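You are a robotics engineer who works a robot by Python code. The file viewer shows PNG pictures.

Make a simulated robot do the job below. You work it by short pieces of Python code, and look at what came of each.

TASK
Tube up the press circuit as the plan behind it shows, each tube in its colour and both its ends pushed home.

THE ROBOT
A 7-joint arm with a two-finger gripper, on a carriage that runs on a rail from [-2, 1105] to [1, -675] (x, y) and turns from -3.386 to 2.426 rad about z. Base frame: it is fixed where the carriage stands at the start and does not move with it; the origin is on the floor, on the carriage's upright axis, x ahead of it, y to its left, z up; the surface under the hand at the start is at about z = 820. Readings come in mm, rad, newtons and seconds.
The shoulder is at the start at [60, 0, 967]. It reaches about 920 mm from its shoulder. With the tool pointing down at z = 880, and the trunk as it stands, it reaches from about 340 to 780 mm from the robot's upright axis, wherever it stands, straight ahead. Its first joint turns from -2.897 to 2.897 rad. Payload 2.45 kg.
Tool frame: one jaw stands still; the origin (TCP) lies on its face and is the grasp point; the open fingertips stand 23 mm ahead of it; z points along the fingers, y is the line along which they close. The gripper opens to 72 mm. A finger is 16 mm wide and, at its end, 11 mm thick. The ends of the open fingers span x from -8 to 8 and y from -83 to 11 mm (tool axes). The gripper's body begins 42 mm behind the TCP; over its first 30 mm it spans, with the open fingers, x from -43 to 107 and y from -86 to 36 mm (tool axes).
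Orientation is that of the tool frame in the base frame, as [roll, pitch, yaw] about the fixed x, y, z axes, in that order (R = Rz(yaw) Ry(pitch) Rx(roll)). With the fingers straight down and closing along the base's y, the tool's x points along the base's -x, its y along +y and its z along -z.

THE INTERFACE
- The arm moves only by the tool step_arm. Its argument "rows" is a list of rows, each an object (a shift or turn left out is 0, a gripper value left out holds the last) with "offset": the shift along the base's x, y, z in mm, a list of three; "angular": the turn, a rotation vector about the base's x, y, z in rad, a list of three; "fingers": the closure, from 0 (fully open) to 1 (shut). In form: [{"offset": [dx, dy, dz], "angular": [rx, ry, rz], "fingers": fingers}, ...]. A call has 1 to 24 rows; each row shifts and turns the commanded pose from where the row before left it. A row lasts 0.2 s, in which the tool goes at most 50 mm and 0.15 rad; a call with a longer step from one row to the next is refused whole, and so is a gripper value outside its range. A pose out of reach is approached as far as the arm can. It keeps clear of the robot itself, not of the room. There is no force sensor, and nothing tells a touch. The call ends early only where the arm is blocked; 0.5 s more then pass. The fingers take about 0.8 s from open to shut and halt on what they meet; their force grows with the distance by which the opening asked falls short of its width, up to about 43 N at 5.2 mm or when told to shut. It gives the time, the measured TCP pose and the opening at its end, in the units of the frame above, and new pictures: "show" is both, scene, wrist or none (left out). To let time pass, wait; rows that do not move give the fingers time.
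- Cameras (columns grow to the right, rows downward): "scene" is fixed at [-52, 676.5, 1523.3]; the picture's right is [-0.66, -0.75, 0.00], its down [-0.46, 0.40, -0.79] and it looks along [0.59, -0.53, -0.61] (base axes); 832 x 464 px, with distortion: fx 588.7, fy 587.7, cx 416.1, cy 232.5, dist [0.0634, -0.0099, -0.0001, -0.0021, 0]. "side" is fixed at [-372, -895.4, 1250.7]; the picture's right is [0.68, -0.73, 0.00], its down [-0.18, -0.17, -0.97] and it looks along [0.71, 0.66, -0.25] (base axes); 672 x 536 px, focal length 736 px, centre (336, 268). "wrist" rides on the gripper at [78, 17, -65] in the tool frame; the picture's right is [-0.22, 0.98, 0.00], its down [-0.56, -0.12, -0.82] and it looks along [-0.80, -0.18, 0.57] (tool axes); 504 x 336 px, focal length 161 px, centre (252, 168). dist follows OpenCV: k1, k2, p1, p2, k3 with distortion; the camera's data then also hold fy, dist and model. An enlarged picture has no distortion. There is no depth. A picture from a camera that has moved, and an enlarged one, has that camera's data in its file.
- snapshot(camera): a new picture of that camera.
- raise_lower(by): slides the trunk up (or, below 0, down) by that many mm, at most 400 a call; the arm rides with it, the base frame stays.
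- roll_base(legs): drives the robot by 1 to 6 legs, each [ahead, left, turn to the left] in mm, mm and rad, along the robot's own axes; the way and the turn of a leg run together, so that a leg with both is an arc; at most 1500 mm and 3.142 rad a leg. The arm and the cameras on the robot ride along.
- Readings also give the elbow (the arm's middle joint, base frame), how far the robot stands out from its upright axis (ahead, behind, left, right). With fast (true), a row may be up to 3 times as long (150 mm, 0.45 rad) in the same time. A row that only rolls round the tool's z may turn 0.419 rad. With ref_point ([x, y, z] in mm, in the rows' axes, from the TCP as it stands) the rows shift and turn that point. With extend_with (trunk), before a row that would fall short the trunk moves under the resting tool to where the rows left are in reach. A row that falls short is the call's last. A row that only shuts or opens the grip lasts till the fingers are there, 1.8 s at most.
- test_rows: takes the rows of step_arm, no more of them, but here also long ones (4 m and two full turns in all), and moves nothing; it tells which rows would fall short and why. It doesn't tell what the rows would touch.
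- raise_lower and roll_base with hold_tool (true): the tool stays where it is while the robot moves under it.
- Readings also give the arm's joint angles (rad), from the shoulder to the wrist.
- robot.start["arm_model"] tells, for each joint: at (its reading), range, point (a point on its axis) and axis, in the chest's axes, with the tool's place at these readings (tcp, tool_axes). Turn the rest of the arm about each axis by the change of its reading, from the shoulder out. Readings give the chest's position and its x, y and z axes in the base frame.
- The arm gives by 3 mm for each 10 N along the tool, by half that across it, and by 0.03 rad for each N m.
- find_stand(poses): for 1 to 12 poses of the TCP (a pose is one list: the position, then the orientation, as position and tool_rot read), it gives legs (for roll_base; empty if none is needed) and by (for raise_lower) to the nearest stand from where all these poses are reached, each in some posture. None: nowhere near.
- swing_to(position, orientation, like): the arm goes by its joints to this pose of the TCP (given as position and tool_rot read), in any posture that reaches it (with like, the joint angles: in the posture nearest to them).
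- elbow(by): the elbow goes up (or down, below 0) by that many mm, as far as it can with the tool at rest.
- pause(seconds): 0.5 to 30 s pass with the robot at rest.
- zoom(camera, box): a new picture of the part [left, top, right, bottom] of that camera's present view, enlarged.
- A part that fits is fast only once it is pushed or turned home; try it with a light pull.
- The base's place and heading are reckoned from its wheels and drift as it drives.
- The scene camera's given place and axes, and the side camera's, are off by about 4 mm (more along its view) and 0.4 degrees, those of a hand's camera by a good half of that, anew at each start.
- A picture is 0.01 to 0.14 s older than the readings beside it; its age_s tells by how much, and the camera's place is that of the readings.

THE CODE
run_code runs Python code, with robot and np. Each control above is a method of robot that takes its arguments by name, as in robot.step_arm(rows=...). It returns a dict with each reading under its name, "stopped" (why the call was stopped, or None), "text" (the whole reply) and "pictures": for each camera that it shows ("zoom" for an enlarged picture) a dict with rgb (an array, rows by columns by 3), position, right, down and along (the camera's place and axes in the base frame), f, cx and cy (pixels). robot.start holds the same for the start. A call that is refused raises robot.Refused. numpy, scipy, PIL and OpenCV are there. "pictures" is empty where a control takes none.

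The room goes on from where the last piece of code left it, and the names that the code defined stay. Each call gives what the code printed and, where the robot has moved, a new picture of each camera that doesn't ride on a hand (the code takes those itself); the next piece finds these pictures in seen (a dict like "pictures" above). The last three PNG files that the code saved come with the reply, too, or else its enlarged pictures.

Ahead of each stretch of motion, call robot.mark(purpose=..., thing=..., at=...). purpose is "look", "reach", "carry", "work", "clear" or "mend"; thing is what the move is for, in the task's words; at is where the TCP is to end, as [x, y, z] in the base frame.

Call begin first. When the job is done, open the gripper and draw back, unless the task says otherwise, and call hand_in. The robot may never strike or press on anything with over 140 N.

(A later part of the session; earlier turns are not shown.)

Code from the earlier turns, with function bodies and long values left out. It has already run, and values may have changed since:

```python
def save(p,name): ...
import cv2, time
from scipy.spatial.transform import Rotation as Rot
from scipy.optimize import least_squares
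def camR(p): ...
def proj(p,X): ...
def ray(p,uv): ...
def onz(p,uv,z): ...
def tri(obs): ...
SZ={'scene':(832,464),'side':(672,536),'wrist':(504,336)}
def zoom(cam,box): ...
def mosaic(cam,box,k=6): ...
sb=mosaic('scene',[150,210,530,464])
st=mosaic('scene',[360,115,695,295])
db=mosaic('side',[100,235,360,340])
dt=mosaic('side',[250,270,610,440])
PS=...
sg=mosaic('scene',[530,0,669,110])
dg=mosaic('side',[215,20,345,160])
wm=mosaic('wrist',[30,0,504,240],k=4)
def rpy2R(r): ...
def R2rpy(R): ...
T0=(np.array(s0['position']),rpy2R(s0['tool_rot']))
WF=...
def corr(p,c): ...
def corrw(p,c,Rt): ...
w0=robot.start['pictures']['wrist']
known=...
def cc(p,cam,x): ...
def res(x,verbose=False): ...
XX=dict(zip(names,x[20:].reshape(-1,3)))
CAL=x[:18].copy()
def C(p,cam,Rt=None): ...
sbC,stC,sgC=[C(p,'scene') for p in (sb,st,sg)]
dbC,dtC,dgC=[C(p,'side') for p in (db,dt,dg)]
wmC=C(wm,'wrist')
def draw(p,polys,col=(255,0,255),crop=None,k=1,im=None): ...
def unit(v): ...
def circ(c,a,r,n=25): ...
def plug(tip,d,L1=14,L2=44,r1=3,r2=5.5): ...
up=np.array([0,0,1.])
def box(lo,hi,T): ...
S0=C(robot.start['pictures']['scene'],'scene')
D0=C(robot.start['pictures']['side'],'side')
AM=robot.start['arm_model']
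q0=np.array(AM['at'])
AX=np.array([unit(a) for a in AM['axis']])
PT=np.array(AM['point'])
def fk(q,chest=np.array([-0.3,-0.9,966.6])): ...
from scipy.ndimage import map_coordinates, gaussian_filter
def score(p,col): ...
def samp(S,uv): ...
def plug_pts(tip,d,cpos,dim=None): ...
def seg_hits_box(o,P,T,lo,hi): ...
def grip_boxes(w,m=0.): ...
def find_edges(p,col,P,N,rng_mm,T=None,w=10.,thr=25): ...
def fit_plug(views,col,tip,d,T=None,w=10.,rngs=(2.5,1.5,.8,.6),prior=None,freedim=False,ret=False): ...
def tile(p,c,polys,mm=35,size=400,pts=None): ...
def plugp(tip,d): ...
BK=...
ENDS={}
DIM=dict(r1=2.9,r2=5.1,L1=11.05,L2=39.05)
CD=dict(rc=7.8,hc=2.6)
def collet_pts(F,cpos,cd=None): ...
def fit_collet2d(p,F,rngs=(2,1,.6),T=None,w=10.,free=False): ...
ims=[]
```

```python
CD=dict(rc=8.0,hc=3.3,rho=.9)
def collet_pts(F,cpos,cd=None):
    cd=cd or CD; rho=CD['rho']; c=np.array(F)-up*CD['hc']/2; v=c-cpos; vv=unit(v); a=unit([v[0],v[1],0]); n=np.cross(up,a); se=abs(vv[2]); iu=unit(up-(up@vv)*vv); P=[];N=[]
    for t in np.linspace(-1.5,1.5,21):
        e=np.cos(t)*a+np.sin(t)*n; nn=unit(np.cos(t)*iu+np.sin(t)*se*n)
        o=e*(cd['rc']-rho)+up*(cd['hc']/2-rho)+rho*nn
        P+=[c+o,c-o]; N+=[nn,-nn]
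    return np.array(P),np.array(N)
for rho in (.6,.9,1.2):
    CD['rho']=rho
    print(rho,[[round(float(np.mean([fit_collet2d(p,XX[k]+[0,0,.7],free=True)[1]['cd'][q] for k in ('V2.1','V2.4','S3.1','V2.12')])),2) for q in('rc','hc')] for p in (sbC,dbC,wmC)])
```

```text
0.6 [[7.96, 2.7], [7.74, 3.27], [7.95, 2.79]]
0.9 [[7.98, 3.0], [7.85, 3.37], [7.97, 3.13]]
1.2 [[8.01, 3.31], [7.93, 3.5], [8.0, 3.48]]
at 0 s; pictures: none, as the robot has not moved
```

```python
CD=dict(rc=7.97,hc=3.45,rho=1.2)
def light(p): return {k:v for k,v in p.items() if k!='rgb' and not k.startswith('_')}
OBS=[]  # name, cam, raw camera, pose id, pixel, sigma px
POSES=[T0]
for k in PS:
    for p,raw,cam in ((sbC,sb,'scene'),(dbC,db,'side'),(wmC,wm,'wrist')):
        if cam=='wrist' and k not in WF: continue
        uv,i=fit_collet2d(p,XX[k]+[0,0,.8]); OBS.append((k,cam,light(raw),0,uv,.3 if k[0]!='P' else .5))
for k,(t,d) in ENDS.items():
    t,d,i=fit_plug([stC,dtC],k[0],t,d,rngs=(1,.6)); ENDS[k]=(t,d)
    for p,raw,cam in ((stC,st,'scene'),(dtC,dt,'side'),(wmC,wm,'wrist')):
        if cam=='wrist' and (k[2]=='f' or k in('Y1n','B2n')): continue
        if k in('B2n','Y1f','B1f','B1n'): continue
        t2,d2,i=fit_plug([p],k[0],t,d,rngs=(2,1,.6),prior=lambda a,b:np.r_[(b-d)/.003,((a-t)@unit(t-p['position']))/.1])
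        OBS.append((k,cam,light(raw),0,proj(p,t2-d2*20)[0],.4))
OBS+=[('t:led','scene',light(sg),0,np.array((450.5,227.5)),1),('t:led','side',light(dg),0,np.array((437.5,418.5)),1),('t:led','wrist',light(w0),0,np.array((523/3-.33,819/3-.33)),1.5)]
KNOWN={}
for Xt,cam,p,uv in known: KNOWN['t:%s'%(Xt,)]=np.array(Xt,float); OBS.append(('t:%s'%(Xt,),cam,light(p),0,np.array(uv,float),3))
PTS={k:XX[k]+[0,0,.8] for k in PS}; PTS.update({k:t-d*20 for k,(t,d) in ENDS.items()}); PTS['t:led']=T0[1].T@(XX['led']-T0[0])
DP={}
def ba(verbose=True,sp=.3,sr=.001):
    global CAL
    nm=sorted({o[0] for o in OBS}-set(KNOWN)); ix={k:i for i,k in enumerate(nm)}; npz=len(POSES); o0=20+6*npz
    groups={}
    for o in OBS: groups.setdefault((o[1],o[3],o[2]['f'],o[2]['cx'],o[2]['cy']),[]).append(o)
    GR=[(g[0][1],g[0][3],g[0][2],camR(g[0][2]),[o[0] for o in g],np.array([o[4] for o in g]),np.array([o[5] for o in g])) for g in groups.values()]
    fi=[ix[k] for k in PS]; ei=[ix[k] for k in ENDS if k in ix and k[:2]!='Y3']
    def rs(x,vb=False):
        X=x[o0:].reshape(-1,3); r=[]; D=x[20:o0].reshape(-1,6); dR=Rot.from_rotvec(D[:,3:]).as_matrix(); cR=Rot.from_rotvec(x[:18].reshape(3,6)[:,3:]).as_matrix()
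        for cam,pid,p,Rc,ks,uv,sg_ in GR:
            tp,tR=POSES[pid]; tp2=tp+D[pid,:3]; tR2=dR[pid]@tR
            P=np.array([(tp2+tR2@(KNOWN[k] if k in KNOWN else X[ix[k]])) if k[:2]=='t:' else X[ix[k]] for k in ks])
            if cam=='wrist': pos=tp2+tR2@(tR.T@(p['position']-tp)+x[12:15]); R=tR2@cR[2]@tR.T@Rc.T
            else: j=0 if cam=='scene' else 1; pos=p['position']+x[6*j:6*j+3]; R=cR[j]@Rc.T
            c=(P-pos)@R; e=(c[:,:2]/c[:,2:]*p['f']+[p['cx'],p['cy']]-uv)/sg_[:,None]; r.append(e.ravel())
            if vb:
                for k,ee in zip(ks,e):
                    if abs(ee).max()>2.5: print('  ',k,cam,pid,ee.round(1))
        r+=[x[0:3]/4,x[3:6]/.005,x[6:9]/4,x[9:12]/.005,x[12:15]/3,x[15:18]/.004,(X[fi,2]-x[18])/.03,(X[ei,2]-x[19])/.08,(D[:,:3]/sp).ravel(),(D[:,3:]/sr).ravel()]
        return np.concatenate(r)
    x0=np.r_[CAL,875.2,824.2,np.array([DP.get(i,np.zeros(6)) for i in range(npz)]).ravel(),np.array([PTS[k] for k in nm]).ravel()]
    s=least_squares(rs,x0,x_scale='jac',loss='soft_l1',f_scale=2,max_nfev=25); x=s.x
    CAL=x[:18].copy(); PTS.update(dict(zip(nm,x[o0:].reshape(-1,3)))); DP.update(dict(enumerate(x[20:o0].reshape(-1,6))))
    if verbose:
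        rs(x,True); np.set_printoptions(suppress=True,linewidth=160); print('cal',x[:20].round(4),'cost',round(s.cost,1),len(s.fun)-len(x))
        sd=np.sqrt(np.diag(np.linalg.inv(s.jac.T@s.jac))); print('sd',sd[:20].round(4),sd[o0+3*ix['V2.1']:][:3].round(2))
ba()
for k in PS: print(k,PTS[k].round(2))
ALPHA=np.radians(40); GZ=25.5; RS=5.1
def Rtool(s,c,al=None):
    al=ALPHA if al is None else al; s=unit(s); c=unit(np.array(c,float)-(np.array(c,float)@s)*s)
    z=s*np.cos(al)-c*np.sin(al); x=s*np.sin(al)+c*np.cos(al); return np.stack([x,np.cross(z,x),z],1)
def az(a): a=np.radians(a); return np.array([np.cos(a),np.sin(a),0.])
ST={'r':robot.start}
def pose(r=None):
    r=r or ST['r']; return np.array(r['position'],float),rpy2R(r['tool_rot'])
def path_rows(Ts,ref=np.zeros(3),vmax=42.,wmax=.125,ease=True,nmin=1,start=None):
    """smooth rows from the present pose through the poses Ts; ref: tool point that takes the smooth path"""
    from scipy.interpolate import PchipInterpolator,CubicSpline
    from scipy.spatial.transform import RotationSpline
    Ts=[start or pose()]+list(Ts); P=np.array([p+R@ref for p,R in Ts]); Rs=Rot.from_matrix([R for p,R in Ts])
    L=np.r_[0,np.cumsum([max(np.linalg.norm(P[i+1]-P[i])/vmax,(Rs[i+1]*Rs[i].inv()).magnitude()/wmax,1e-3) for i in range(len(P)-1)])]
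    fp=PchipInterpolator(L,P); u=np.linspace(0,L[-1],400)
    from scipy.spatial.transform import Slerp
    Q=Slerp(L,Rs)(u).as_quat()
    for i in range(1,len(Q)):
        if Q[i]@Q[i-1]<0: Q[i]*=-1
    if len(Ts)>2:
        from scipy.ndimage import gaussian_filter1d
        sgm=min(40,400*1.0/L[-1]); pad=int(4*sgm)+1; Qp=np.vstack([2*Q[0]-Q[pad:0:-1],Q,2*Q[-1]-Q[-2:-pad-2:-1]]); Q=gaussian_filter1d(Qp,sgm,axis=0)[pad:-pad]
    Ru=Rot.from_quat(Q); Pu=fp(u)-Ru.apply(ref)
    ds=np.maximum(np.linalg.norm(np.diff(Pu,axis=0),axis=1)/vmax,(Ru[1:]*Ru[:-1].inv()).magnitude()/wmax)+1e-9; S=np.r_[0,np.cumsum(ds)]
    n=max(nmin,int(np.ceil(S[-1]+(1.2 if ease and S[-1]>.6 else 0)))); wv=np.ones(n)
    if ease and n>=3: wv[0]=.55; wv[-1]=.4
    if ease and n>=6: wv[-2]=.85
    k=np.interp(np.r_[0,np.cumsum(wv)]/wv.sum()*S[-1],S,u)
    Rk=Slerp(u,Ru)(np.clip(k,0,u[-1])); Pk=fp(k)-Rk.apply(ref)
    rows=[dict(offset=(Pk[i+1]-Pk[i]).round(3).tolist(),angular=(Rk[i+1]*Rk[i].inv()).as_rotvec().round(5).tolist()) for i in range(n)]
    return rows,[(Pk[i],Rk[i].as_matrix()) for i in range(n+1)]
def rep(r,T=None):
    p,R=pose(r); s='t %.1f pos %s w %.1f q %s'%(r['time_s'],p,r['width'],np.round(r['joint angles'],2).tolist())
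    if T is not None: s+=' err %s %s'%((p-T[0]).round(1),Rot.from_matrix(R@T[1].T).as_rotvec().round(3))
    print(s,('STOPPED '+str(r['stopped'])) if r['stopped'] else '')
def run(rows,T=None,**kw):
    n=int(np.ceil(len(rows)/24)); 
    for part in np.array_split(np.arange(len(rows)),n):
        r=robot.step_arm(rows=[rows[i] for i in part],**kw); ST['r']=r
        if r['stopped']: print(r['text']); break
    rep(r,T); return r
def go(Ts,fingers=None,frow=0,**kw):
    rows,_=path_rows(Ts,**kw)
    if fingers is not None: rows[min(frow,len(rows)-1)]['fingers']=fingers
    return run(rows,Ts[-1])
def grasp_pose(t,d,c=up,dG=19.,gap=1.5,gz=None,al=None):
    R=Rtool(d,c,al); return (t-d*dG-R@np.array([0,-RS-gap,GZ if gz is None else gz]),R)
t,d=ENDS['R2n']; t=PTS['R2n']+20*d; Tg=grasp_pose(t,d); Tp=(Tg[0]+[0,0,45],Tg[1]); print(Tg)
rows,Ts=path_rows([Tp]); print(len(rows)); print(robot.test_rows(rows=rows+[dict(offset=[0,0,-45])])['text'])
```

```text
cal [  2.4679  -0.2934  -3.9436  -0.0034  -0.0052   0.0014   0.375   -1.9462  -0.9381  -0.0018   0.001    0.0023  -3.8635   0.3223   6.784    0.0008  -0.005
   0.0001 875.4324 824.4625] cost 16.5 119
sd [2.0138 2.3172 1.142  0.0004 0.0004 0.0019 2.6041 2.8368 0.6186 0.0002 0.0002 0.0019 0.4791 0.4925 0.4431 0.0011 0.0014 0.0021 0.9897 1.1148] [0.99 1.16 0.99]
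V1.X [638.24 505.94 875.43]
V1.A [638.32 457.98 875.43]
V1.Y [638.38 410.04 875.43]
Z1.A [648.55 330.14 875.43]
Z1.B [648.77 180.32 875.43]
V2.14 [526.61 351.9  875.43]
V2.4 [552.6  310.   875.44]
V2.2 [552.67 266.05 875.43]
V2.12 [526.79 224.05 875.43]
V2.1 [498.73 287.93 875.43]
S3.2 [507.03 108.13 875.43]
S3.1 [463.06 108.07 875.43]
S2.2 [542.4  461.81 875.43]
S2.1 [500.47 461.75 875.44]
S1.2 [442.53 461.64 875.43]
S1.1 [400.59 461.58 875.43]
P.1 [410.67 369.62 875.43]
P.2 [410.77 329.68 875.43]
P.3 [410.83 289.68 875.43]
P.4 [410.88 249.74 875.43]
(array([ 517.49223712, -306.16671886,  840.88527884]), array([[-0.64374689, -0.01576896, -0.76507599],
       [-0.01015248,  0.99987566, -0.01206595],
       [ 0.76517113,  0.        , -0.64382695]]))
11
every row is in reach
at 0 s; pictures: scene, side
```

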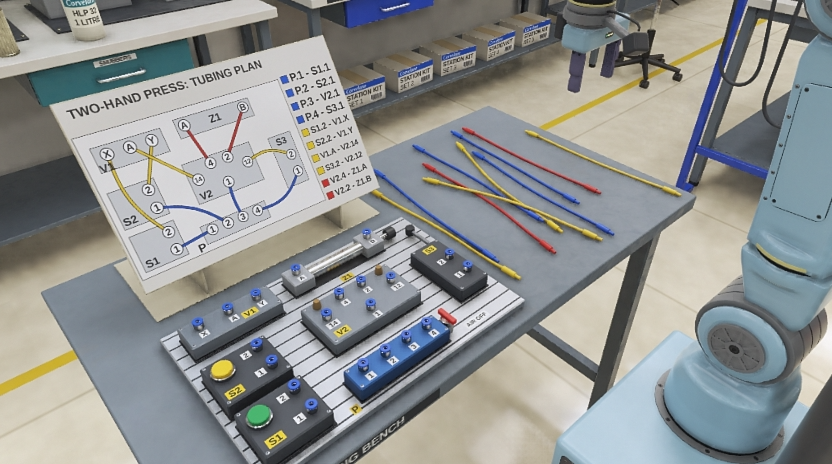

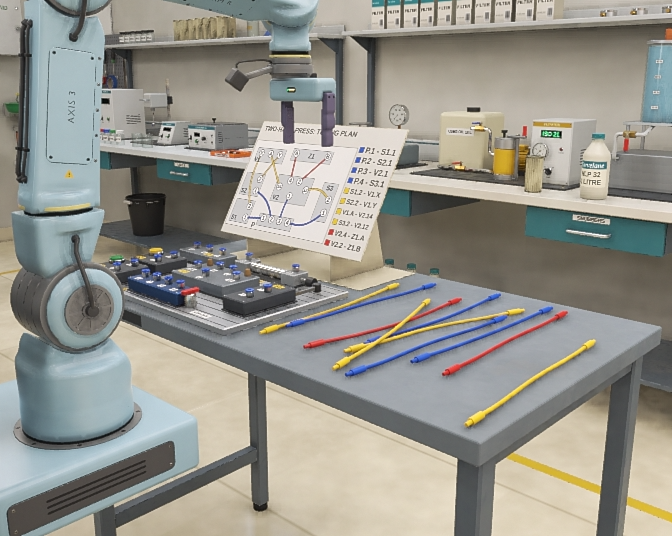

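```python
def Cw(p,r=None): return corrw(p,CAL[12:18],pose(r)[1])
BASE={'scene':light(robot.start['pictures']['scene']),'side':light(robot.start['pictures']['side'])}
def look(cam,c,mm=30,raw=False):
    """enlarged, corrected picture around the point c"""
    W,H=SZ[cam]
    if cam=='wrist':
        tp,tR=pose(); b=dict(WB); b['position']=tp+tR@WB['position']
        for k in('right','down','along'): b[k]=tR@WB[k]
        b=Cw(b)
    else: b=C(BASE[cam],cam)
    uv=proj(b,c)[0]; z=(np.array(c)-b['position'])@b['along']
    if z<=0 or not(0<uv[0]<W and 0<uv[1]<H): return None
    h=max(mm*b['f']/z,H/12); h=min(h,H/2); w=h*W/H
    x0=np.clip(uv[0]-w,0,W-2*w); y0=np.clip(uv[1]-h,0,H-2*h)
    p=zoom(cam,[x0,y0,x0+2*w,y0+2*h]); q=Cw(p) if cam=='wrist' else C(p,cam); q['raw']=light(p); q['cam']=cam
    return q
WB=dict(position=T0[1].T@(w0['position']-T0[0]),right=T0[1].T@w0['right'],down=T0[1].T@w0['down'],along=T0[1].T@w0['along'],f=w0['f'],cx=w0['cx'],cy=w0['cy'])
Tp=(Tg[0]+[0,0,30],Tg[1])
robot.mark(purpose='reach',thing='red tube for V2.2 - Z1.B, first end',at=Tg[0].round(0).tolist())
r=go([(Tp[0]+[0,10,70],Tp[1]),Tp],fingers=1-26/72)
V=[look(c,t-d*20,45) for c in('scene','side','wrist')]
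tp,tR=pose(); print(tR.T@(V[2]['raw']['position']-tp),WB['position'],tR.T@V[2]['raw']['along'],WB['along'])
fb=box((-8,0,-42),(8,11,23),pose())
save(np.hstack([tile(p,t-d*20+[0,0,15],plugp(t,d)+fb,45,500) for p in V]),'a.png'); print(r['text'])
```

```text
t 2.9 pos [ 515.4 -305.4  872.3] w 25.8 q [0.34, 1.08, -0.28, 1.08, -0.96, 2.19, -1.32] err [-2.1  0.8  1.4] [ 0.006 -0.004 -0.007] 
[ 77.82961138  17.67614561 -63.77002014] [ 79.09298708  17.12612713 -66.62736048] [-0.79958177 -0.17968948  0.57303516] [-0.79912824 -0.17540986  0.5750801 ]
time_s: 2.9
position: [515.4, -305.4, 872.3]
tool_rot: [3.133, -0.867, -3.126]
width: 25.8
joint angles: [0.344, 1.077, -0.284, 1.079, -0.962, 2.187, -1.325]
elbow: [408.4, -136.1, 1128.8]
joints allow a turn about the tool's z of: [5.585, -1.745]
trunk travel left (down, up): [-450.0, 140.0]
robot x, y, heading: [2.9, 2.6, -0.0]
stands out: [708.0, 228.0, 1315.0, 885.0]
chest position: [-0.3, -0.9, 966.6]
chest axes: [[1.0, 0.0, 0.0], [0.0, 1.0, 0.0], [0.0, 0.0, 1.0]]
at 3 s; pictures: scene, side, a.png
```

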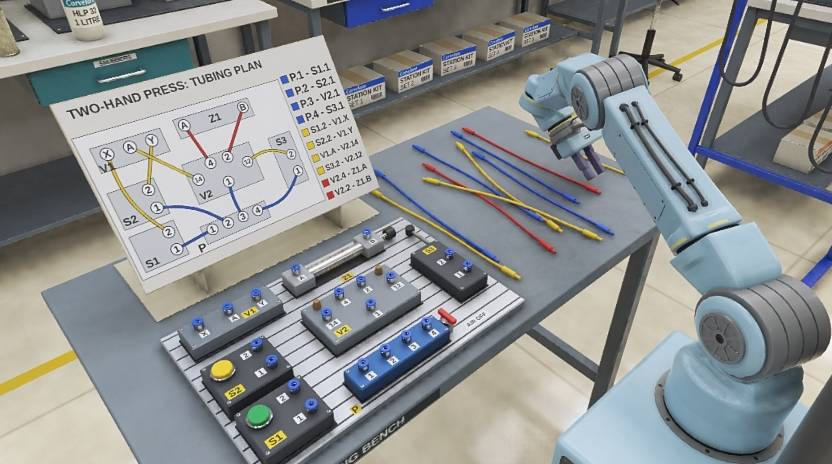

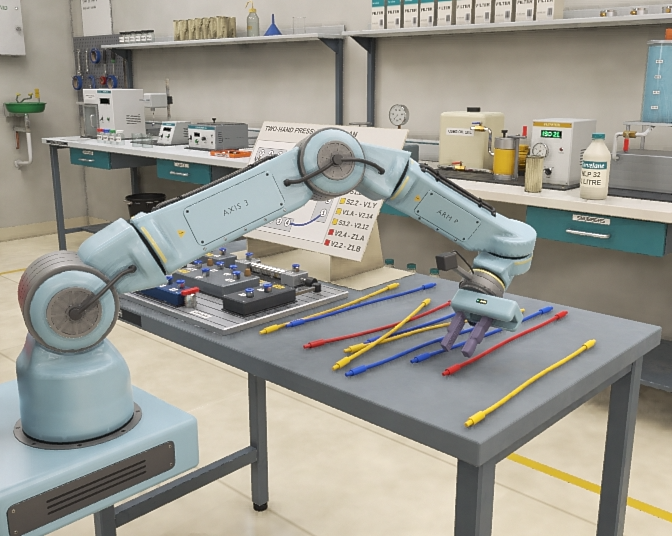

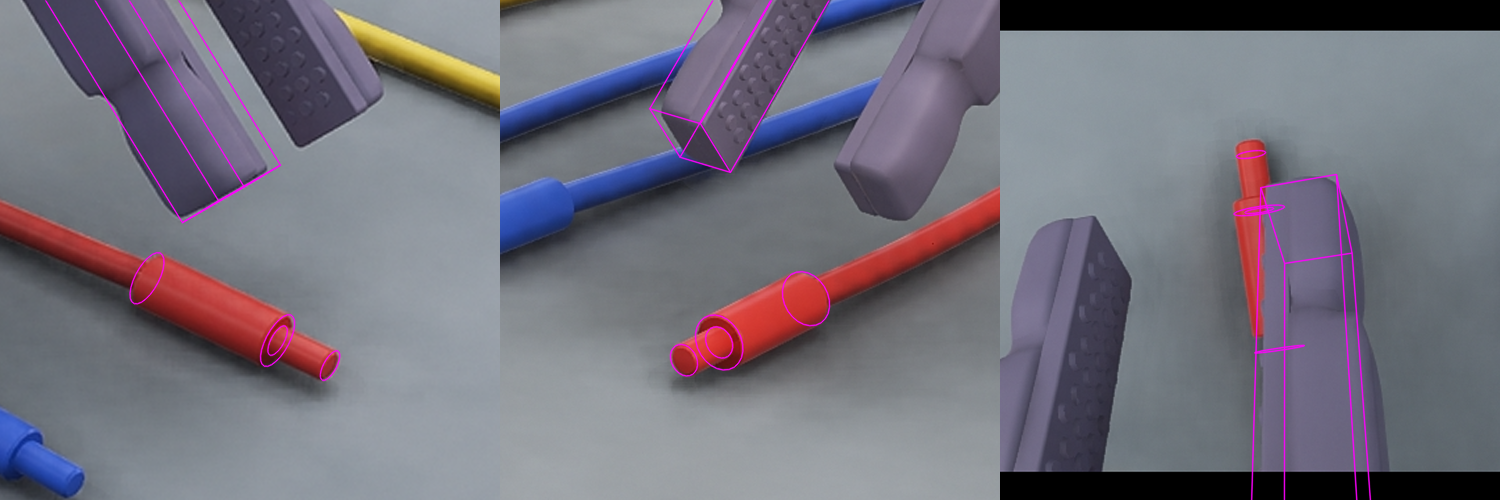

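```python
T1=pose(); Wn=r['width']
V=[look(c,T1[0]+T1[1]@[0,-12,15],25) for c in('scene','side','wrist')]
for p,n in zip(V,'abc'): 
    save(cv2.resize(p['rgb'],None,fx=2,fy=2,interpolation=cv2.INTER_CUBIC),n+'.png')
    print(p['cam'],[(X,((proj(p,T1[0]+T1[1]@np.array(X))[0]+.5)*2-.5).round(0).tolist()) for X in[(8,0,23),(-8,0,23),(8,-26,23),(-8,-26,23)]])
print(fk(r['joint angles'])[0], V[2]['raw']['position']-T1[1]@[78,17,-65], T1[0], Tp[0])
```

```text
scene [((8, 0, 23), [849.0, 506.0]), ((-8, 0, 23), [787.0, 542.0]), ((8, -26, 23), [934.0, 455.0]), ((-8, -26, 23), [871.0, 491.0])]
side [((8, 0, 23), [542.0, 530.0]), ((-8, 0, 23), [585.0, 600.0]), ((8, -26, 23), [718.0, 582.0]), ((-8, -26, 23), [760.0, 652.0])]
wrist [((8, 0, 23), [632.0, 165.0]), ((-8, 0, 23), [680.0, 320.0]), ((8, -26, 23), [289.0, 224.0]), ((-8, -26, 23), [373.0, 367.0])]
[ 514.59438311 -305.7125582   871.6508346 ] [ 514.56639285 -304.72622641  871.37794584] [ 515.4 -305.4  872.3] [ 517.49223712 -306.16671886  870.88527884]
at 3 s; pictures: a.png, b.png, c.png
```

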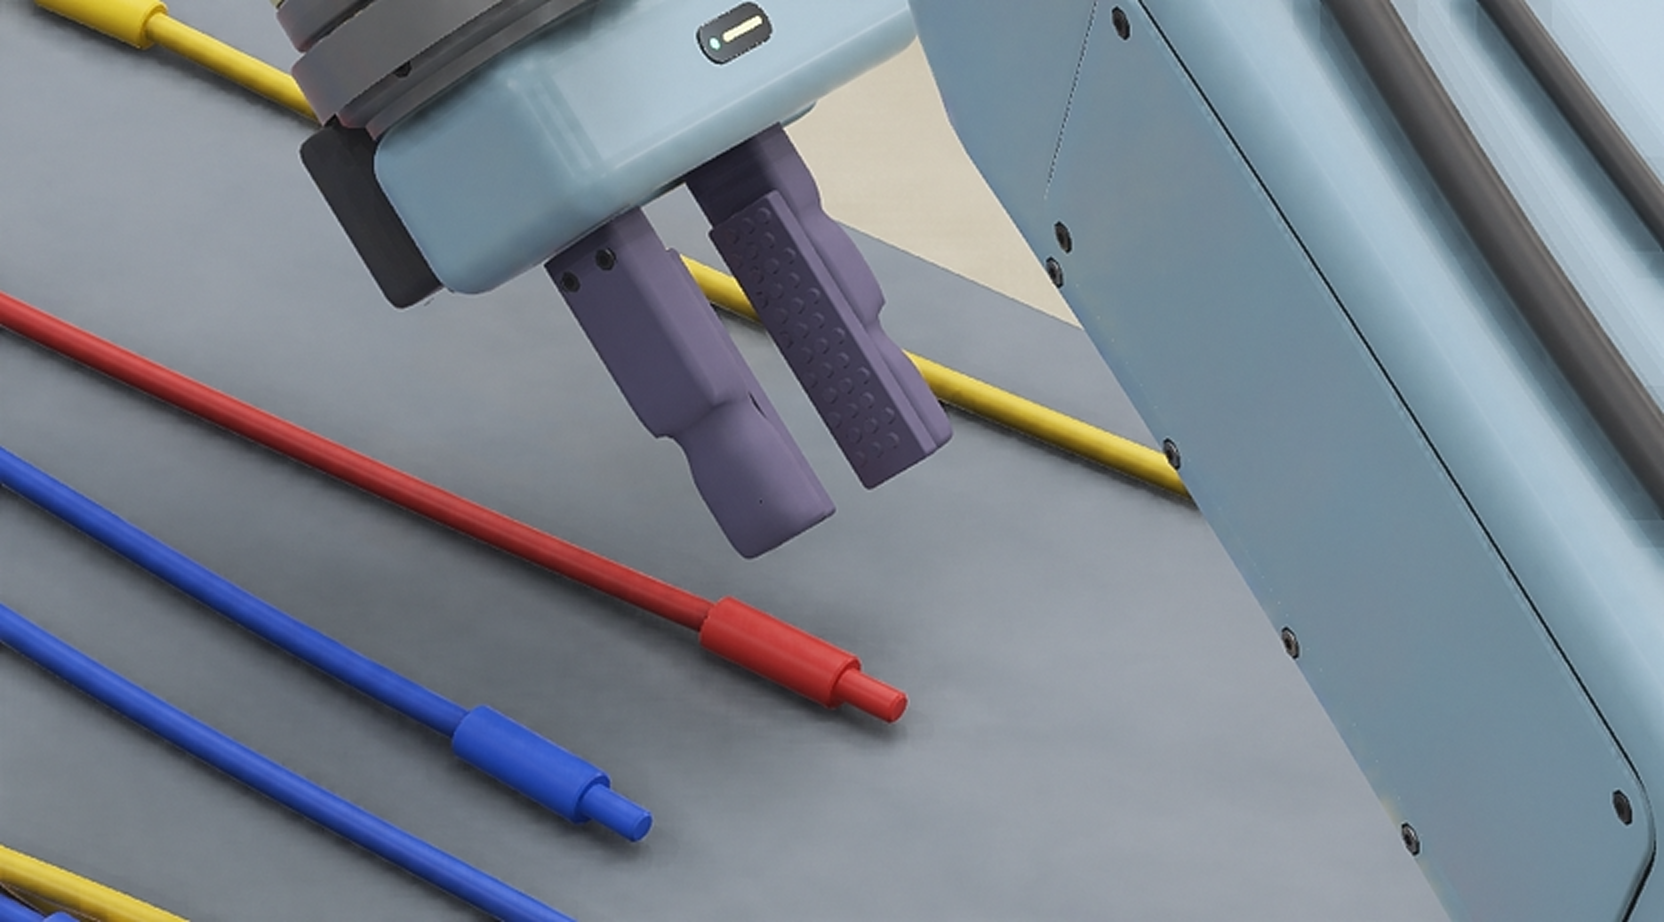

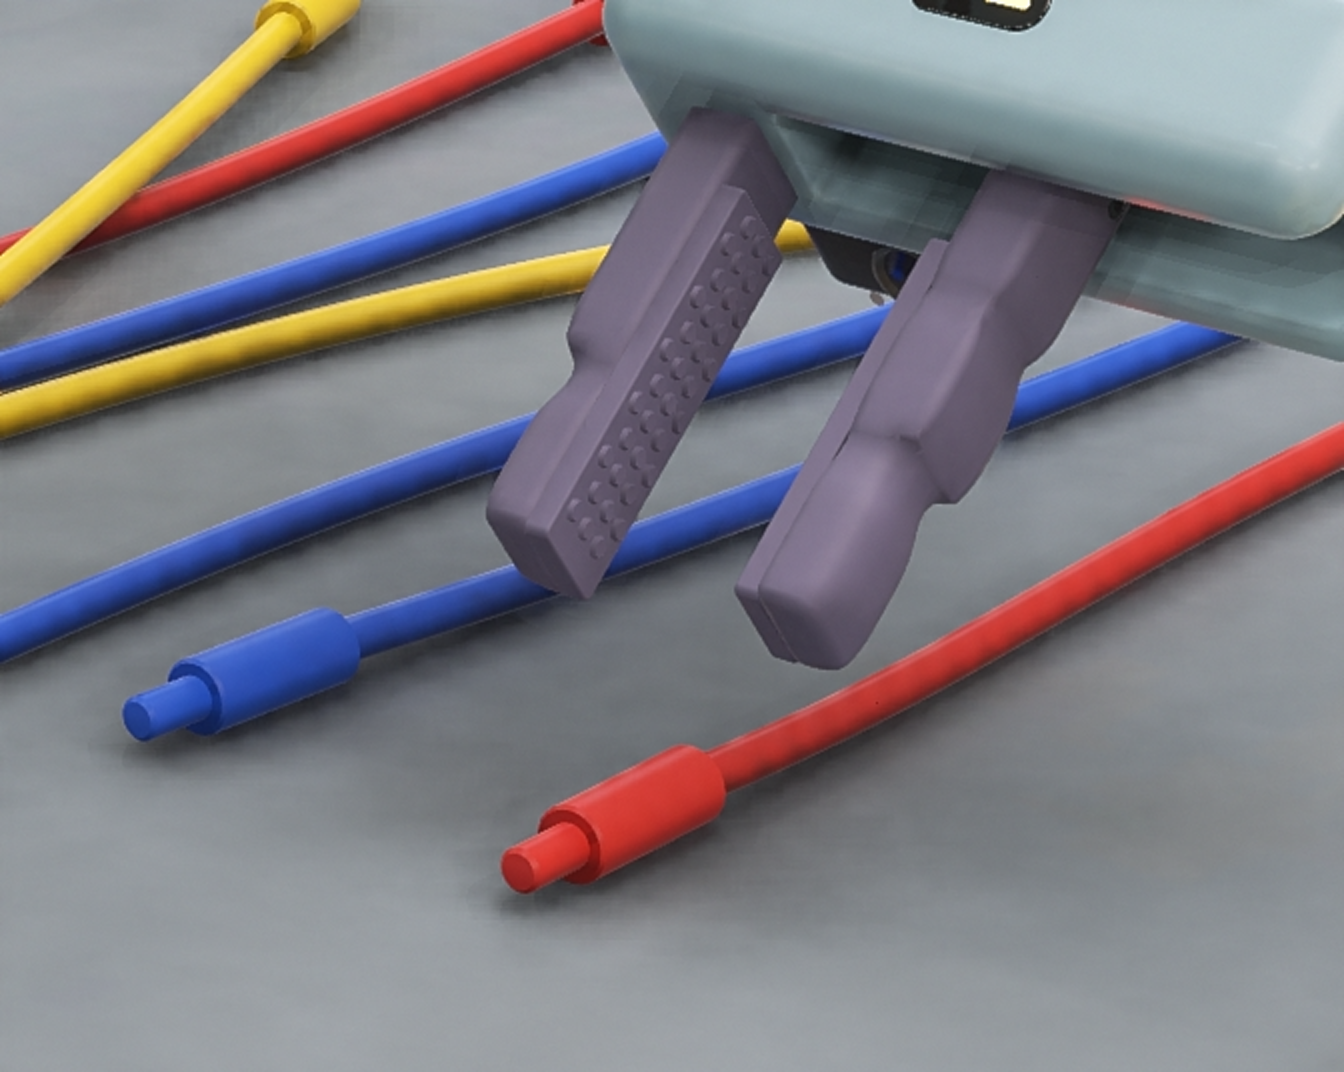

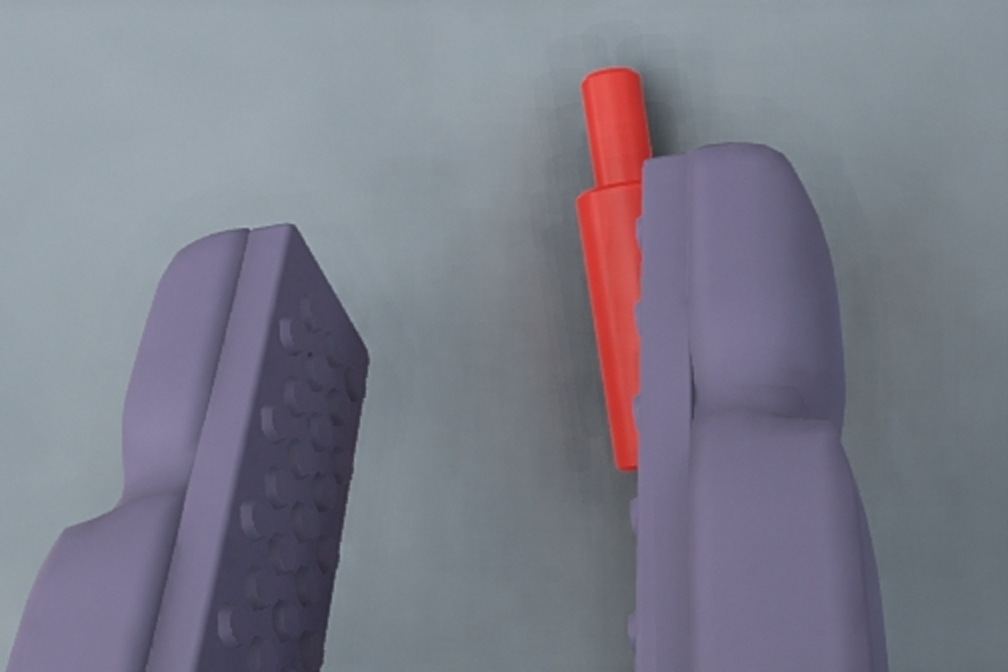

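```python
ST['cmd']=Tp
def pose(r=None): return ST['cmd']
def meas(r=None):
    r=r or ST['r']; return np.array(r['position'],float),rpy2R(r['tool_rot'])
POSES=[T0,Tp]
MP=WB['position']+CAL[12:15]; MR=Rot.from_rotvec(CAL[15:18]).as_matrix()@camR(WB).T; MP0,MR0=MP.copy(),MR.copy(); CAL[12:18]=0
def wcam(p,T):
    q=dict(p); q['position']=T[0]+T[1]@(MP0+CAL[12:15]); q['right'],q['down'],q['along']=(T[1]@Rot.from_rotvec(CAL[15:18]).as_matrix()@MR0).T; return q
def look(cam,c,mm=30,T=None):
    W,H=SZ[cam]; T=T or ST.get('est') or pose()
    b=wcam(WB,T) if cam=='wrist' else C(BASE[cam],cam)
    z=(np.array(c)-b['position'])@b['along']
    if z<=0: return None
    uv=proj(b,c)[0]
    if not(0<uv[0]<W and 0<uv[1]<H): return None
    h=max(mm*b['f']/z,H/12); h=min(h,H/2); w=h*W/H
    x0=np.clip(uv[0]-w,0,W-2*w); y0=np.clip(uv[1]-h,0,H-2*h)
    p=zoom(cam,[x0,y0,x0+2*w,y0+2*h]); q=wcam(p,T) if cam=='wrist' else C(p,cam); q['raw']=light(p); q['cam']=cam
    return q
OBS=[o for o in OBS if not(o[0][:3]=='t:(')]
KN={}  # name -> (sign x, opening or None for the fixed jaw)
def padobs(sx,w,cam,p,pid,uv,s,top=False):
    n='t:pad%d_%s_%d'%(sx,w,top); KN[n]=(sx,w,top); OBS.append((n,cam,light(p),pid,np.array(uv,float),s))
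for Xt,cam,p,uv in known: padobs(np.sign(Xt[0]),None if Xt[1]==0 else 72,cam,p,0,uv,1.5)
h2=lambda uv:(np.array(uv)+.5)/2-.5
rs_,rd_,rw_=[p['raw'] for p in V]
for sx,w,uv in[(1,None,(835,513)),(1,26,(927,456)),(-1,26,(868,489))]: padobs(sx,w,'scene',rs_,1,h2(uv),1)
for sx,w,uv in[(1,None,(548,532)),(-1,None,(588,598)),(1,26,(735,588))]: padobs(sx,w,'side',rd_,1,h2(uv),1)
for sx,w,uv in[(1,None,(645,160)),(1,26,(291,224)),(-1,26,(369,358))]: padobs(sx,w,'wrist',rw_,1,h2(uv),1)
for sx,w,cam,p,pid,uv in[(1,26,'scene',rs_,1,h2((768,194))),(-1,26,'scene',rs_,1,h2((710,232))),(1,None,'side',rd_,1,h2((745,188))),(-1,None,'side',rd_,1,h2((782,256))),(1,None,'side',dg,0,(428,526)),(-1,None,'side',dg,0,(475,525))]: padobs(sx,w,cam,p,pid,uv,1.5,True)
OBS.append(('t:led','scene',rs_,1,h2((715,43)),.7))
PAD=np.array([7.6,.6,-33.])
ims=[]
for k,(t_,d_) in ENDS.items():
    if k[2]=='f': continue
    c=PTS[k]; p=look('wrist',c,28)
    if p is None: continue
    t2,d2,i=fit_plug([p],k[0],c+20*d_,d_,T=Tp,w=26,rngs=(3,1.5,.6),prior=lambda a,b:np.r_[(b-d_)/.003,((a-c-20*d_)@unit(c-p['position']))/.1],ret=True)
    print(k,i['n'],i['rms'],(t2-20*d2-c).round(1)); ims.append(tile(p,c,plugp(t2,d2),28,250,i['E'][0][0]))
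    if i['n'][0]>25 and i['rms']<.6: OBS.append((k,'wrist',p['raw'],1,proj(p,t2-20*d2)[0],.6))
save(np.hstack(ims),'a.png')
def ba(verbose=True,sp=.5,sr=.003):
    global CAL,PAD
    nm=sorted({o[0] for o in OBS}-set(KN)); ix={k:i for i,k in enumerate(nm)}; npz=len(POSES); o0=23+6*npz
    groups={}
    for o in OBS: groups.setdefault((o[1],o[3]),[]).append(o)
    GR=[(g[0][1],g[0][3],[o[0] for o in g],np.array([(o[4]-[o[2]['cx'],o[2]['cy']])/o[2]['f'] for o in g]),np.array([o[5]/o[2]['f'] for o in g])) for g in groups.values()]
    fi=[ix[k] for k in PS]; ei=[ix[k] for k in ENDS if k in ix and k[:2]!='Y3']; RB=[camR(BASE['scene']).T,camR(BASE['side']).T]
    def rs(x,vb=False):
        X=x[o0:].reshape(-1,3); r=[]; D=x[23:o0].reshape(-1,6); dR=Rot.from_rotvec(D[:,3:]).as_matrix(); cR=Rot.from_rotvec(x[:18].reshape(3,6)[:,3:]).as_matrix()
        def kn(k):
            sx,w,top=KN[k]; return np.array([sx*x[20],x[21] if w is None else -w-x[21],x[22] if top else 23])
        for cam,pid,ks,uv,sg_ in GR:
            tp,tR=POSES[pid]; tp2=tp+D[pid,:3]; tR2=dR[pid]@tR
            P=np.array([(tp2+tR2@(kn(k) if k in KN else X[ix[k]])) if k[:2]=='t:' else X[ix[k]] for k in ks])
            if cam=='wrist': pos=tp2+tR2@(MP0+x[12:15]); R=tR2@cR[2]@MR0
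            else: j=0 if cam=='scene' else 1; pos=BASE[cam]['position']+x[6*j:6*j+3]; R=cR[j]@RB[j]
            c=(P-pos)@R; e=(c[:,:2]/c[:,2:]-uv)/sg_[:,None]; r.append(e.ravel())
            if vb:
                for k,ee in zip(ks,e):
                    if abs(ee).max()>2.2: print('  ',k,cam,pid,ee.round(1))
        r+=[x[0:3]/4,x[3:6]/.005,x[6:9]/4,x[9:12]/.005,x[12:15]/3,x[15:18]/.005,(x[20:23]-[7.8,.5,-33])/[.5,.5,3],(X[fi,2]-x[18])/.03,(X[ei,2]-x[19])/.08,(D[:,:3]/sp).ravel(),(D[:,3:]/sr).ravel()]
        return np.concatenate(r)
    x0=np.r_[CAL,PTS['P.1'][2],PTS['R2f'][2],PAD,np.array([DP.get(i,np.zeros(6)) for i in range(npz)]).ravel(),np.array([PTS[k] for k in nm]).ravel()]
    s=least_squares(rs,x0,x_scale='jac',loss='soft_l1',f_scale=2,max_nfev=25); x=s.x
    CAL=x[:18].copy(); PAD=x[20:23].copy(); PTS.update(dict(zip(nm,x[o0:].reshape(-1,3)))); DP.update(dict(enumerate(x[23:o0].reshape(-1,6))))
    if verbose:
        rs(x,True); print('cal',x[:23].round(4),'cost',round(s.cost,1),len(s.fun)-len(x),'mount',(MP0+CAL[12:15]).round(2))
        sd=np.sqrt(np.diag(np.linalg.inv(s.jac.T@s.jac))); print('sd',sd[:23].round(4),sd[o0+3*ix['V2.1']:][:3].round(2))
        for i in range(npz): print(' pose',i,DP[i][:3].round(2),DP[i][3:].round(4))
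DP={}; ba(); print(PTS['R2n'],PTS['V2.2'])
```

```text
B2n [5] 0.0 [-0.8  0.4  0.4]
Y2n [23] 0.41 [-0.3 -1.3 -0.9]
B4n [63] 0.24 [ 0.3 -1.8  0.3]
R2n [38] 0.13 [ 0.5 -1.1  0.1]
Y4n [60] 0.43 [ 1.2 -1.   0.2]
   t:pad1_72_0 scene 0 [-2.7  0.2]
   t:pad1_None_0 side 0 [ 5.3 -0.1]
cal [ -0.233    1.7218  -2.2752  -0.0035  -0.0051   0.0027  -1.315   -5.1959  -0.2227  -0.0017   0.0009   0.0036   1.1852   0.4779  -0.6426  -0.0003  -0.0016
  -0.0015 875.0793 823.9648   7.7202   0.9395 -31.5658] cost 30.1 157 mount [ 76.41  17.93 -60.49]
sd [1.6188 1.5681 0.9537 0.0004 0.0003 0.0015 1.6863 1.7498 0.5896 0.0002 0.0002 0.0016 0.2916 0.2582 0.2648 0.0018 0.0022 0.002  0.4338 0.4685 0.0917 0.0828
 0.2325] [0.86 0.83 0.43]
 pose 0 [ 0.2 -0.2 -0. ] [-0.0006  0.0007 -0.0005]
 pose 1 [-0.18  0.24  0.04] [ 0.0024 -0.0021 -0.002 ]
[ 499.2546903  -313.44244607  823.97460023] [552.28962232 267.54079778 875.08134095]
at 3 s; pictures: a.png
```

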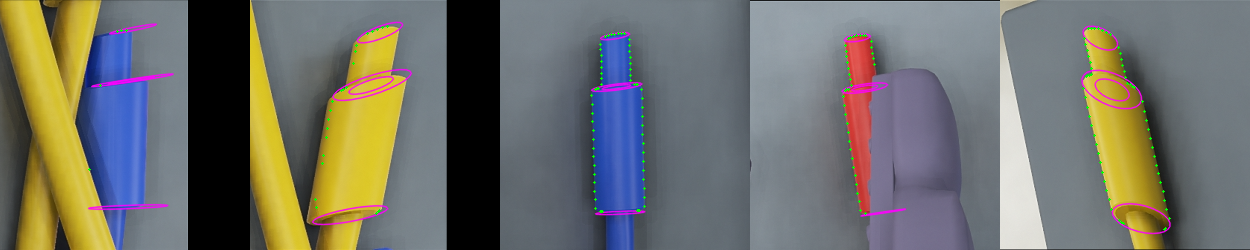

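```python
def go(Ts,fingers=None,frow=0,**kw):
    rows,_=path_rows(Ts,**kw)
    if fingers is not None: rows[min(frow,len(rows)-1)]['fingers']=fingers
    r=run(rows,Ts[-1]); ST.pop('est',None)
    ST['cmd']=Ts[-1] if not r['stopped'] else meas(r)
    return r
def grip(f):
    r=robot.step_arm(rows=[dict(fingers=f)]); ST['r']=r; rep(r,pose()); return r
def show(c,polys=(),mm=40,size=500,cams=('scene','side','wrist'),name='a.png'):
    V=[look(k,c,mm) for k in cams]; V=[p for p in V if p is not None]
    save(np.hstack([tile(p,c,polys,mm,size) for p in V]),name); return V
d=ENDS['R2n'][1]*[1,1,0]; t=PTS['R2n']+20*d
Tg=grasp_pose(t,d,gap=1.2); Tg=(Tg[0]-DP[1][:3],Tg[1])
go([Tg],vmax=20); grip(1)
V=[look(k,t-d*20,35) for k in('scene','side','wrist')]
t2,d2,i=fit_plug(V,'R',t+[0,1.2,0],d,T=pose(),w=10,ret=True); E=i.pop('E'); print(t2,d2,i)
tp,tR=pose(); print('tip in tool',tR.T@(t2-tp),tR.T@d2)
save(np.hstack([tile(p,t-d*20,plugp(t2,d2),35,500,e[0]) for p,e in zip(V,E)]),'a.png')
```

```text
t 3.9 pos [ 517.49223712 -306.16671886  870.88527884] w 25.8 q [0.35, 1.13, -0.27, 1.07, -0.93, 2.13, -1.26] err [-0.4  0.9 30.6] [ 0.    -0.001  0.   ] 
t 4.9 pos [ 517.86287907 -307.09586392  840.32634138] w 8.7 q [0.35, 1.13, -0.27, 1.07, -0.93, 2.13, -1.26] err [0. 0. 0.] [0. 0. 0.] 
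[ 479.17588291 -312.254753    824.11019605] [-0.99995299 -0.00844596  0.0047634 ] {'n': [38, 47, 47], 'rms': 0.54, 'sd': [0.04, 0.02, 0.04, 0.0, 0.0]}
tip in tool [12.49443277 -4.54819392 40.11812882] [0.64641206 0.00732331 0.76295335]
at 5 s; pictures: scene, side, a.png
```

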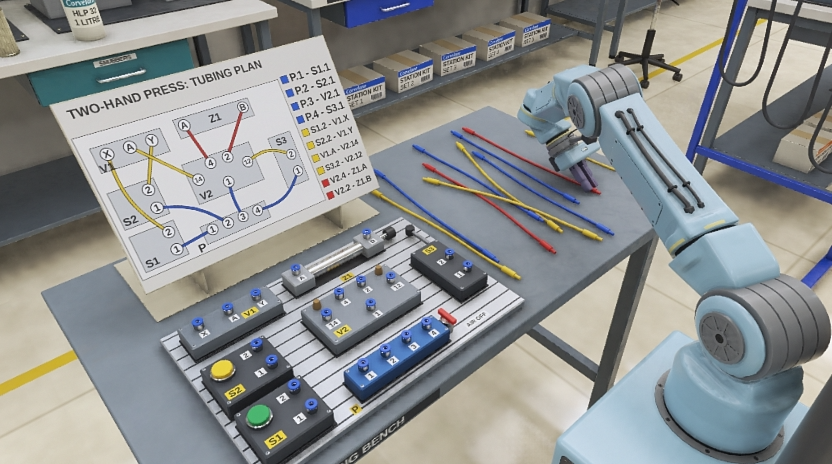

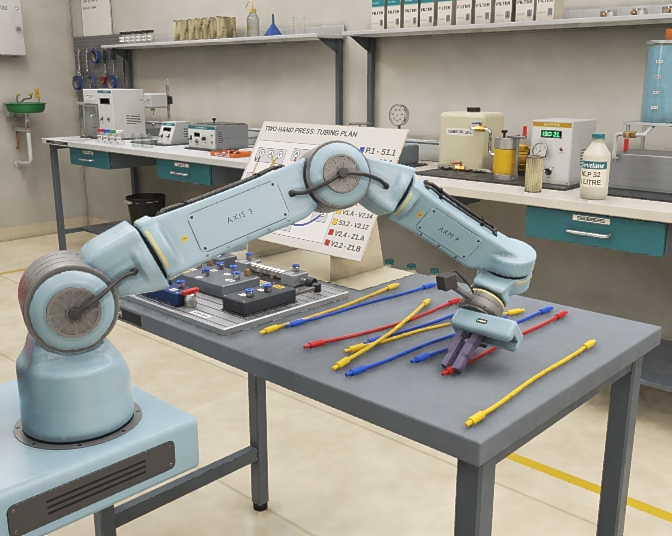

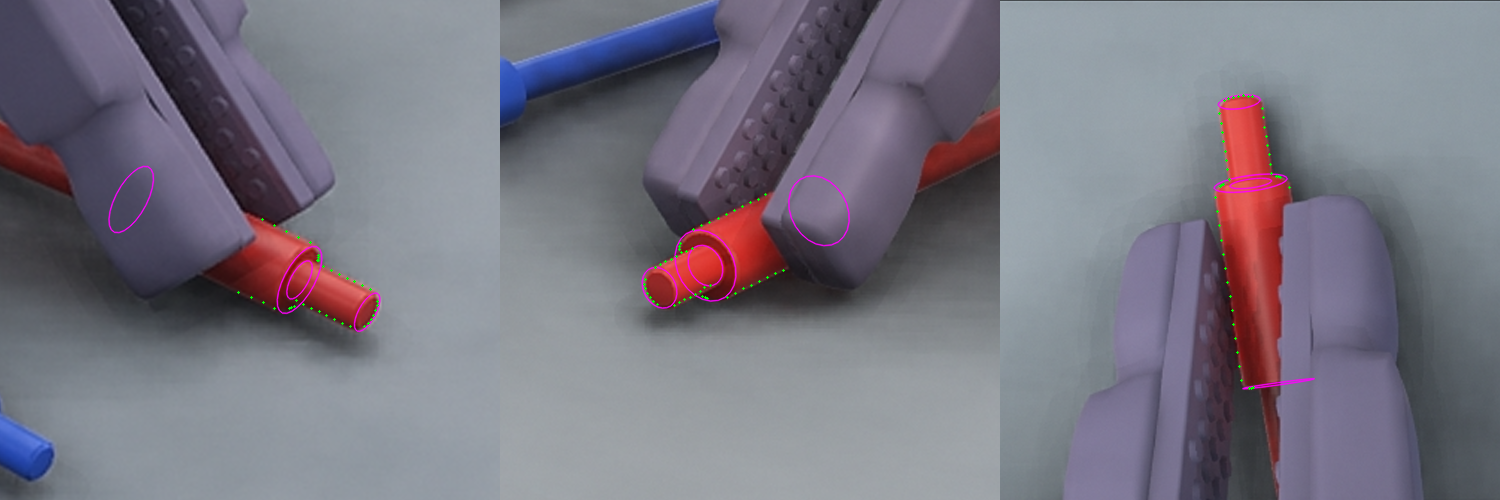

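```python
def rep(r,T=None):
    p,R=meas(r); s='t %.1f pos %s w %.1f q %s'%(r['time_s'],p,r['width'],np.round(r['joint angles'],2).tolist())
    if T is not None: s+=' err %s %s'%((p-T[0]).round(1),Rot.from_matrix(R@T[1].T).as_rotvec().round(3))
    print(s,('STOPPED '+str(r['stopped'])) if r['stopped'] else '')
HT=dict(tip=tR.T@(t2-tp),d=tR.T@d2)
def tip_pose(tip,s,c):
    """tool pose that puts the held stub's tip at tip, pointing along s, with the hand's camera side toward c"""
    s=unit(s); c=unit(np.array(c,float)-(np.array(c,float)@s)*s); a=HT['d']; b=unit(np.array([1,0,0.])-a[0]*a)
    R=np.stack([s,c,np.cross(s,c)],1)@np.stack([a,b,np.cross(a,b)],1).T
    return (np.array(tip,float)-R@HT['tip'],R)
def sd(lean,pitch):
    """stub direction and camera side for a stub that points pitch degrees below the level, toward azimuth lean"""
    p=np.radians(pitch); return az(lean)*np.cos(p)-up*np.sin(p), az(lean)*np.sin(p)+up*np.cos(p)
Ts=[tip_pose([485,-308,870],*sd(180,12)),tip_pose([510,-260,960],*sd(180,55)),tip_pose([535,-130,1000],*sd(180,90))]
robot.mark(purpose='carry',thing='red tube for V2.2 - Z1.B, first end',at=tip_pose(PTS['V2.2'],*sd(180,90))[0].round(0).tolist())
go(Ts,ref=HT['tip'])
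```

```text
t 8.2 pos [ 516.6 -124.2 1038.1] w 8.7 q [0.63, 0.14, 0.31, 2.16, 0.71, 0.27, -1.11] err [-2.   0.9 -0.6] [ 0.     0.001 -0.002]
at 8 s; pictures: scene, side
```

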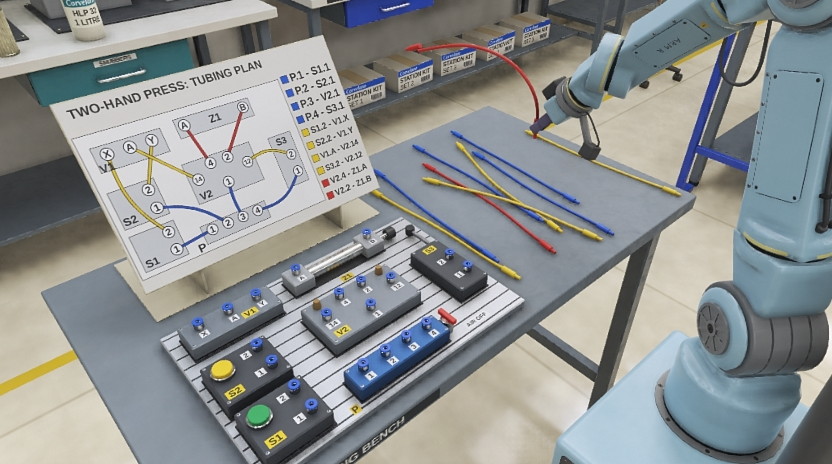

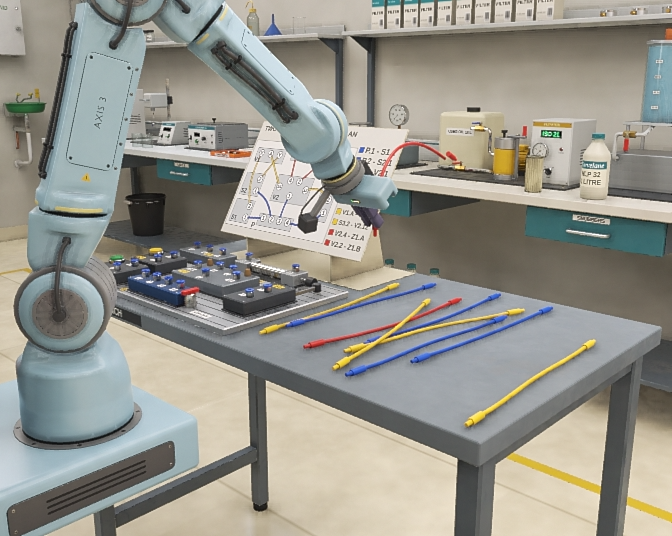

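```python
a=zoom('scene',[385,20,585,150]); b=zoom('side',[340,120,490,240]); 
pa=C(a,'scene'); pb=C(b,'side'); save(a,'a.png'); save(b,'b.png')
X,e=tri([(C(BASE['scene'],'scene'),(413,47)),(C(BASE['side'],'side'),(452,157))]); print(X,e)
```

```text
[ 818.75803373  -80.69236584 1103.9780526 ] [0.0032334441605452865, 0.0032334441607215028]
at 11 s; pictures: a.png, b.png
```

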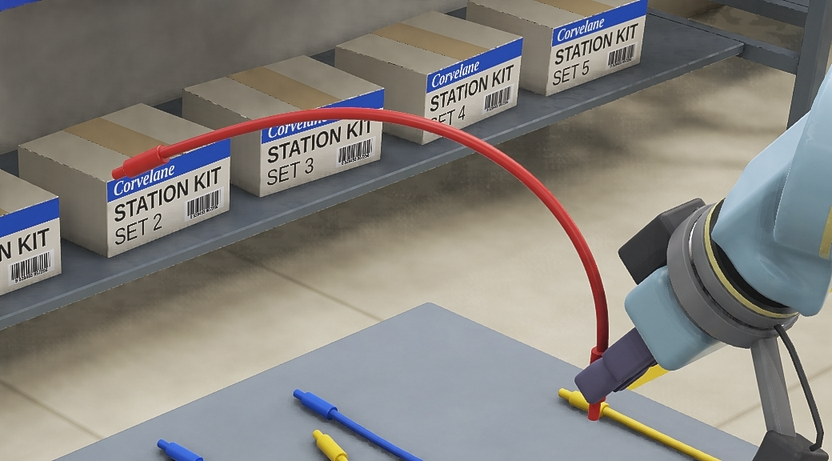

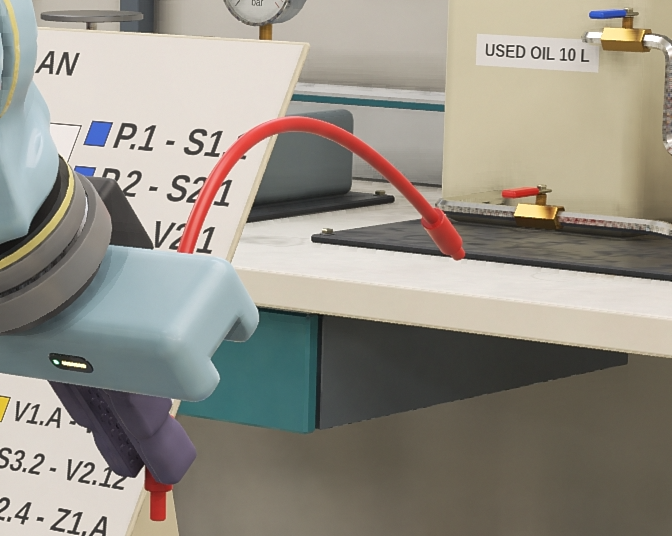

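```python
def blob_tip(p,col,far_from):
    S=score(p,col); m=(S>70).astype(np.uint8); n,lab,stt,cen=cv2.connectedComponentsWithStats(m)
    return n,lab,stt
for it in range(5):
    pa=look('scene',X,70); pb=look('side',X,70)
    o=[]
    for p,dirn in((pa,(-1,.3)),(pb,(.6,1))):
        S=score(p,'R'); m=(S>60).astype(np.uint8); n,lab,stt,cen=cv2.connectedComponentsWithStats(m); j=1+np.argmax(stt[1:,4]); yy,xx=np.where(lab==j)
        s=xx*dirn[0]+yy*dirn[1]; k=s>s.max()-6; o.append((p,(xx[k].mean(),yy[k].mean())))
    print(tri(o))
save(np.hstack([tile(p,X,[],70,500) for p in(pa,pb)]),'a.png')
```

```text
(array([ 828.68655497,  -54.1512174 , 1061.46334486]), [0.23682334054281923, 0.23682334054316106])
(array([ 828.72275264,  -54.1812534 , 1061.44650112]), [0.23495280242085112, 0.23495280242120442])
(array([ 828.70186188,  -54.14341263, 1061.46766261]), [0.24372053892535142, 0.2437205389249914])
(array([ 828.68655497,  -54.1512174 , 1061.46334486]), [0.23682334054281923, 0.23682334054316106])
(array([ 828.71605113,  -54.17911565, 1061.42076649]), [0.22652491247898884, 0.22652491247874518])
at 11 s; pictures: a.png
```

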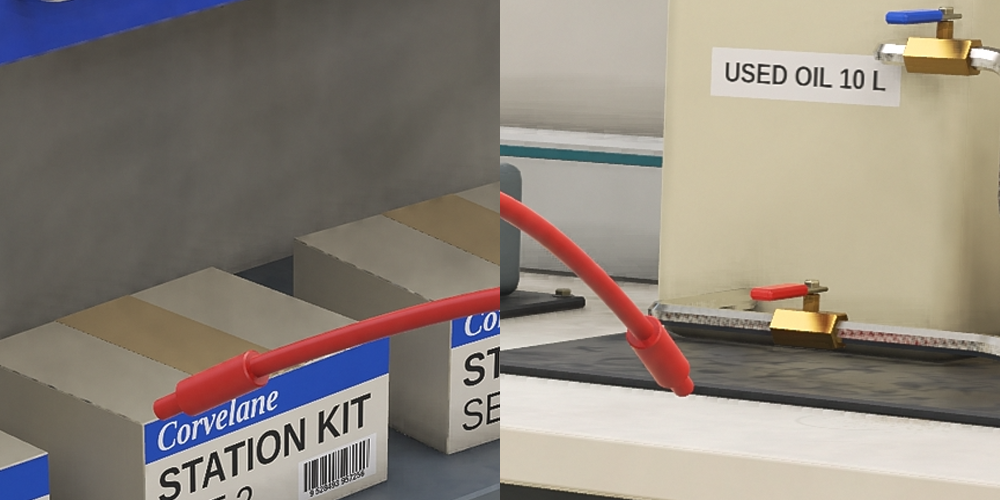

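```python
def endtip(X):
    pa=look('scene',X,110); pb=look('side',X,110); o=[]
    for p,dirn in((pa,(-1,.5)),(pb,(.4,1))):
        S=score(p,'R'); m=(S>60).astype(np.uint8); n,lab,stt,cen=cv2.connectedComponentsWithStats(m); j=1+np.argmax(stt[1:,4]); yy,xx=np.where(lab==j)
        s=xx*dirn[0]+yy*dirn[1]; k=s>s.max()-6; o.append((p,(xx[k].mean(),yy[k].mean())))
    return tri(o),pa,pb
r=robot.pause(seconds=2); print(r['time_s'])
(X,e),pa,pb=endtip([828,-54,1061]); print(X,e)
save(np.hstack([tile(p,X,[],110,500) for p in(pa,pb)]),'a.png')
```

```text
12.7
[ 828.21137467  -53.88859472 1063.4380617 ] [0.28865892302603713, 0.28865892302612167]
at 13 s; pictures: scene, side, a.png
```

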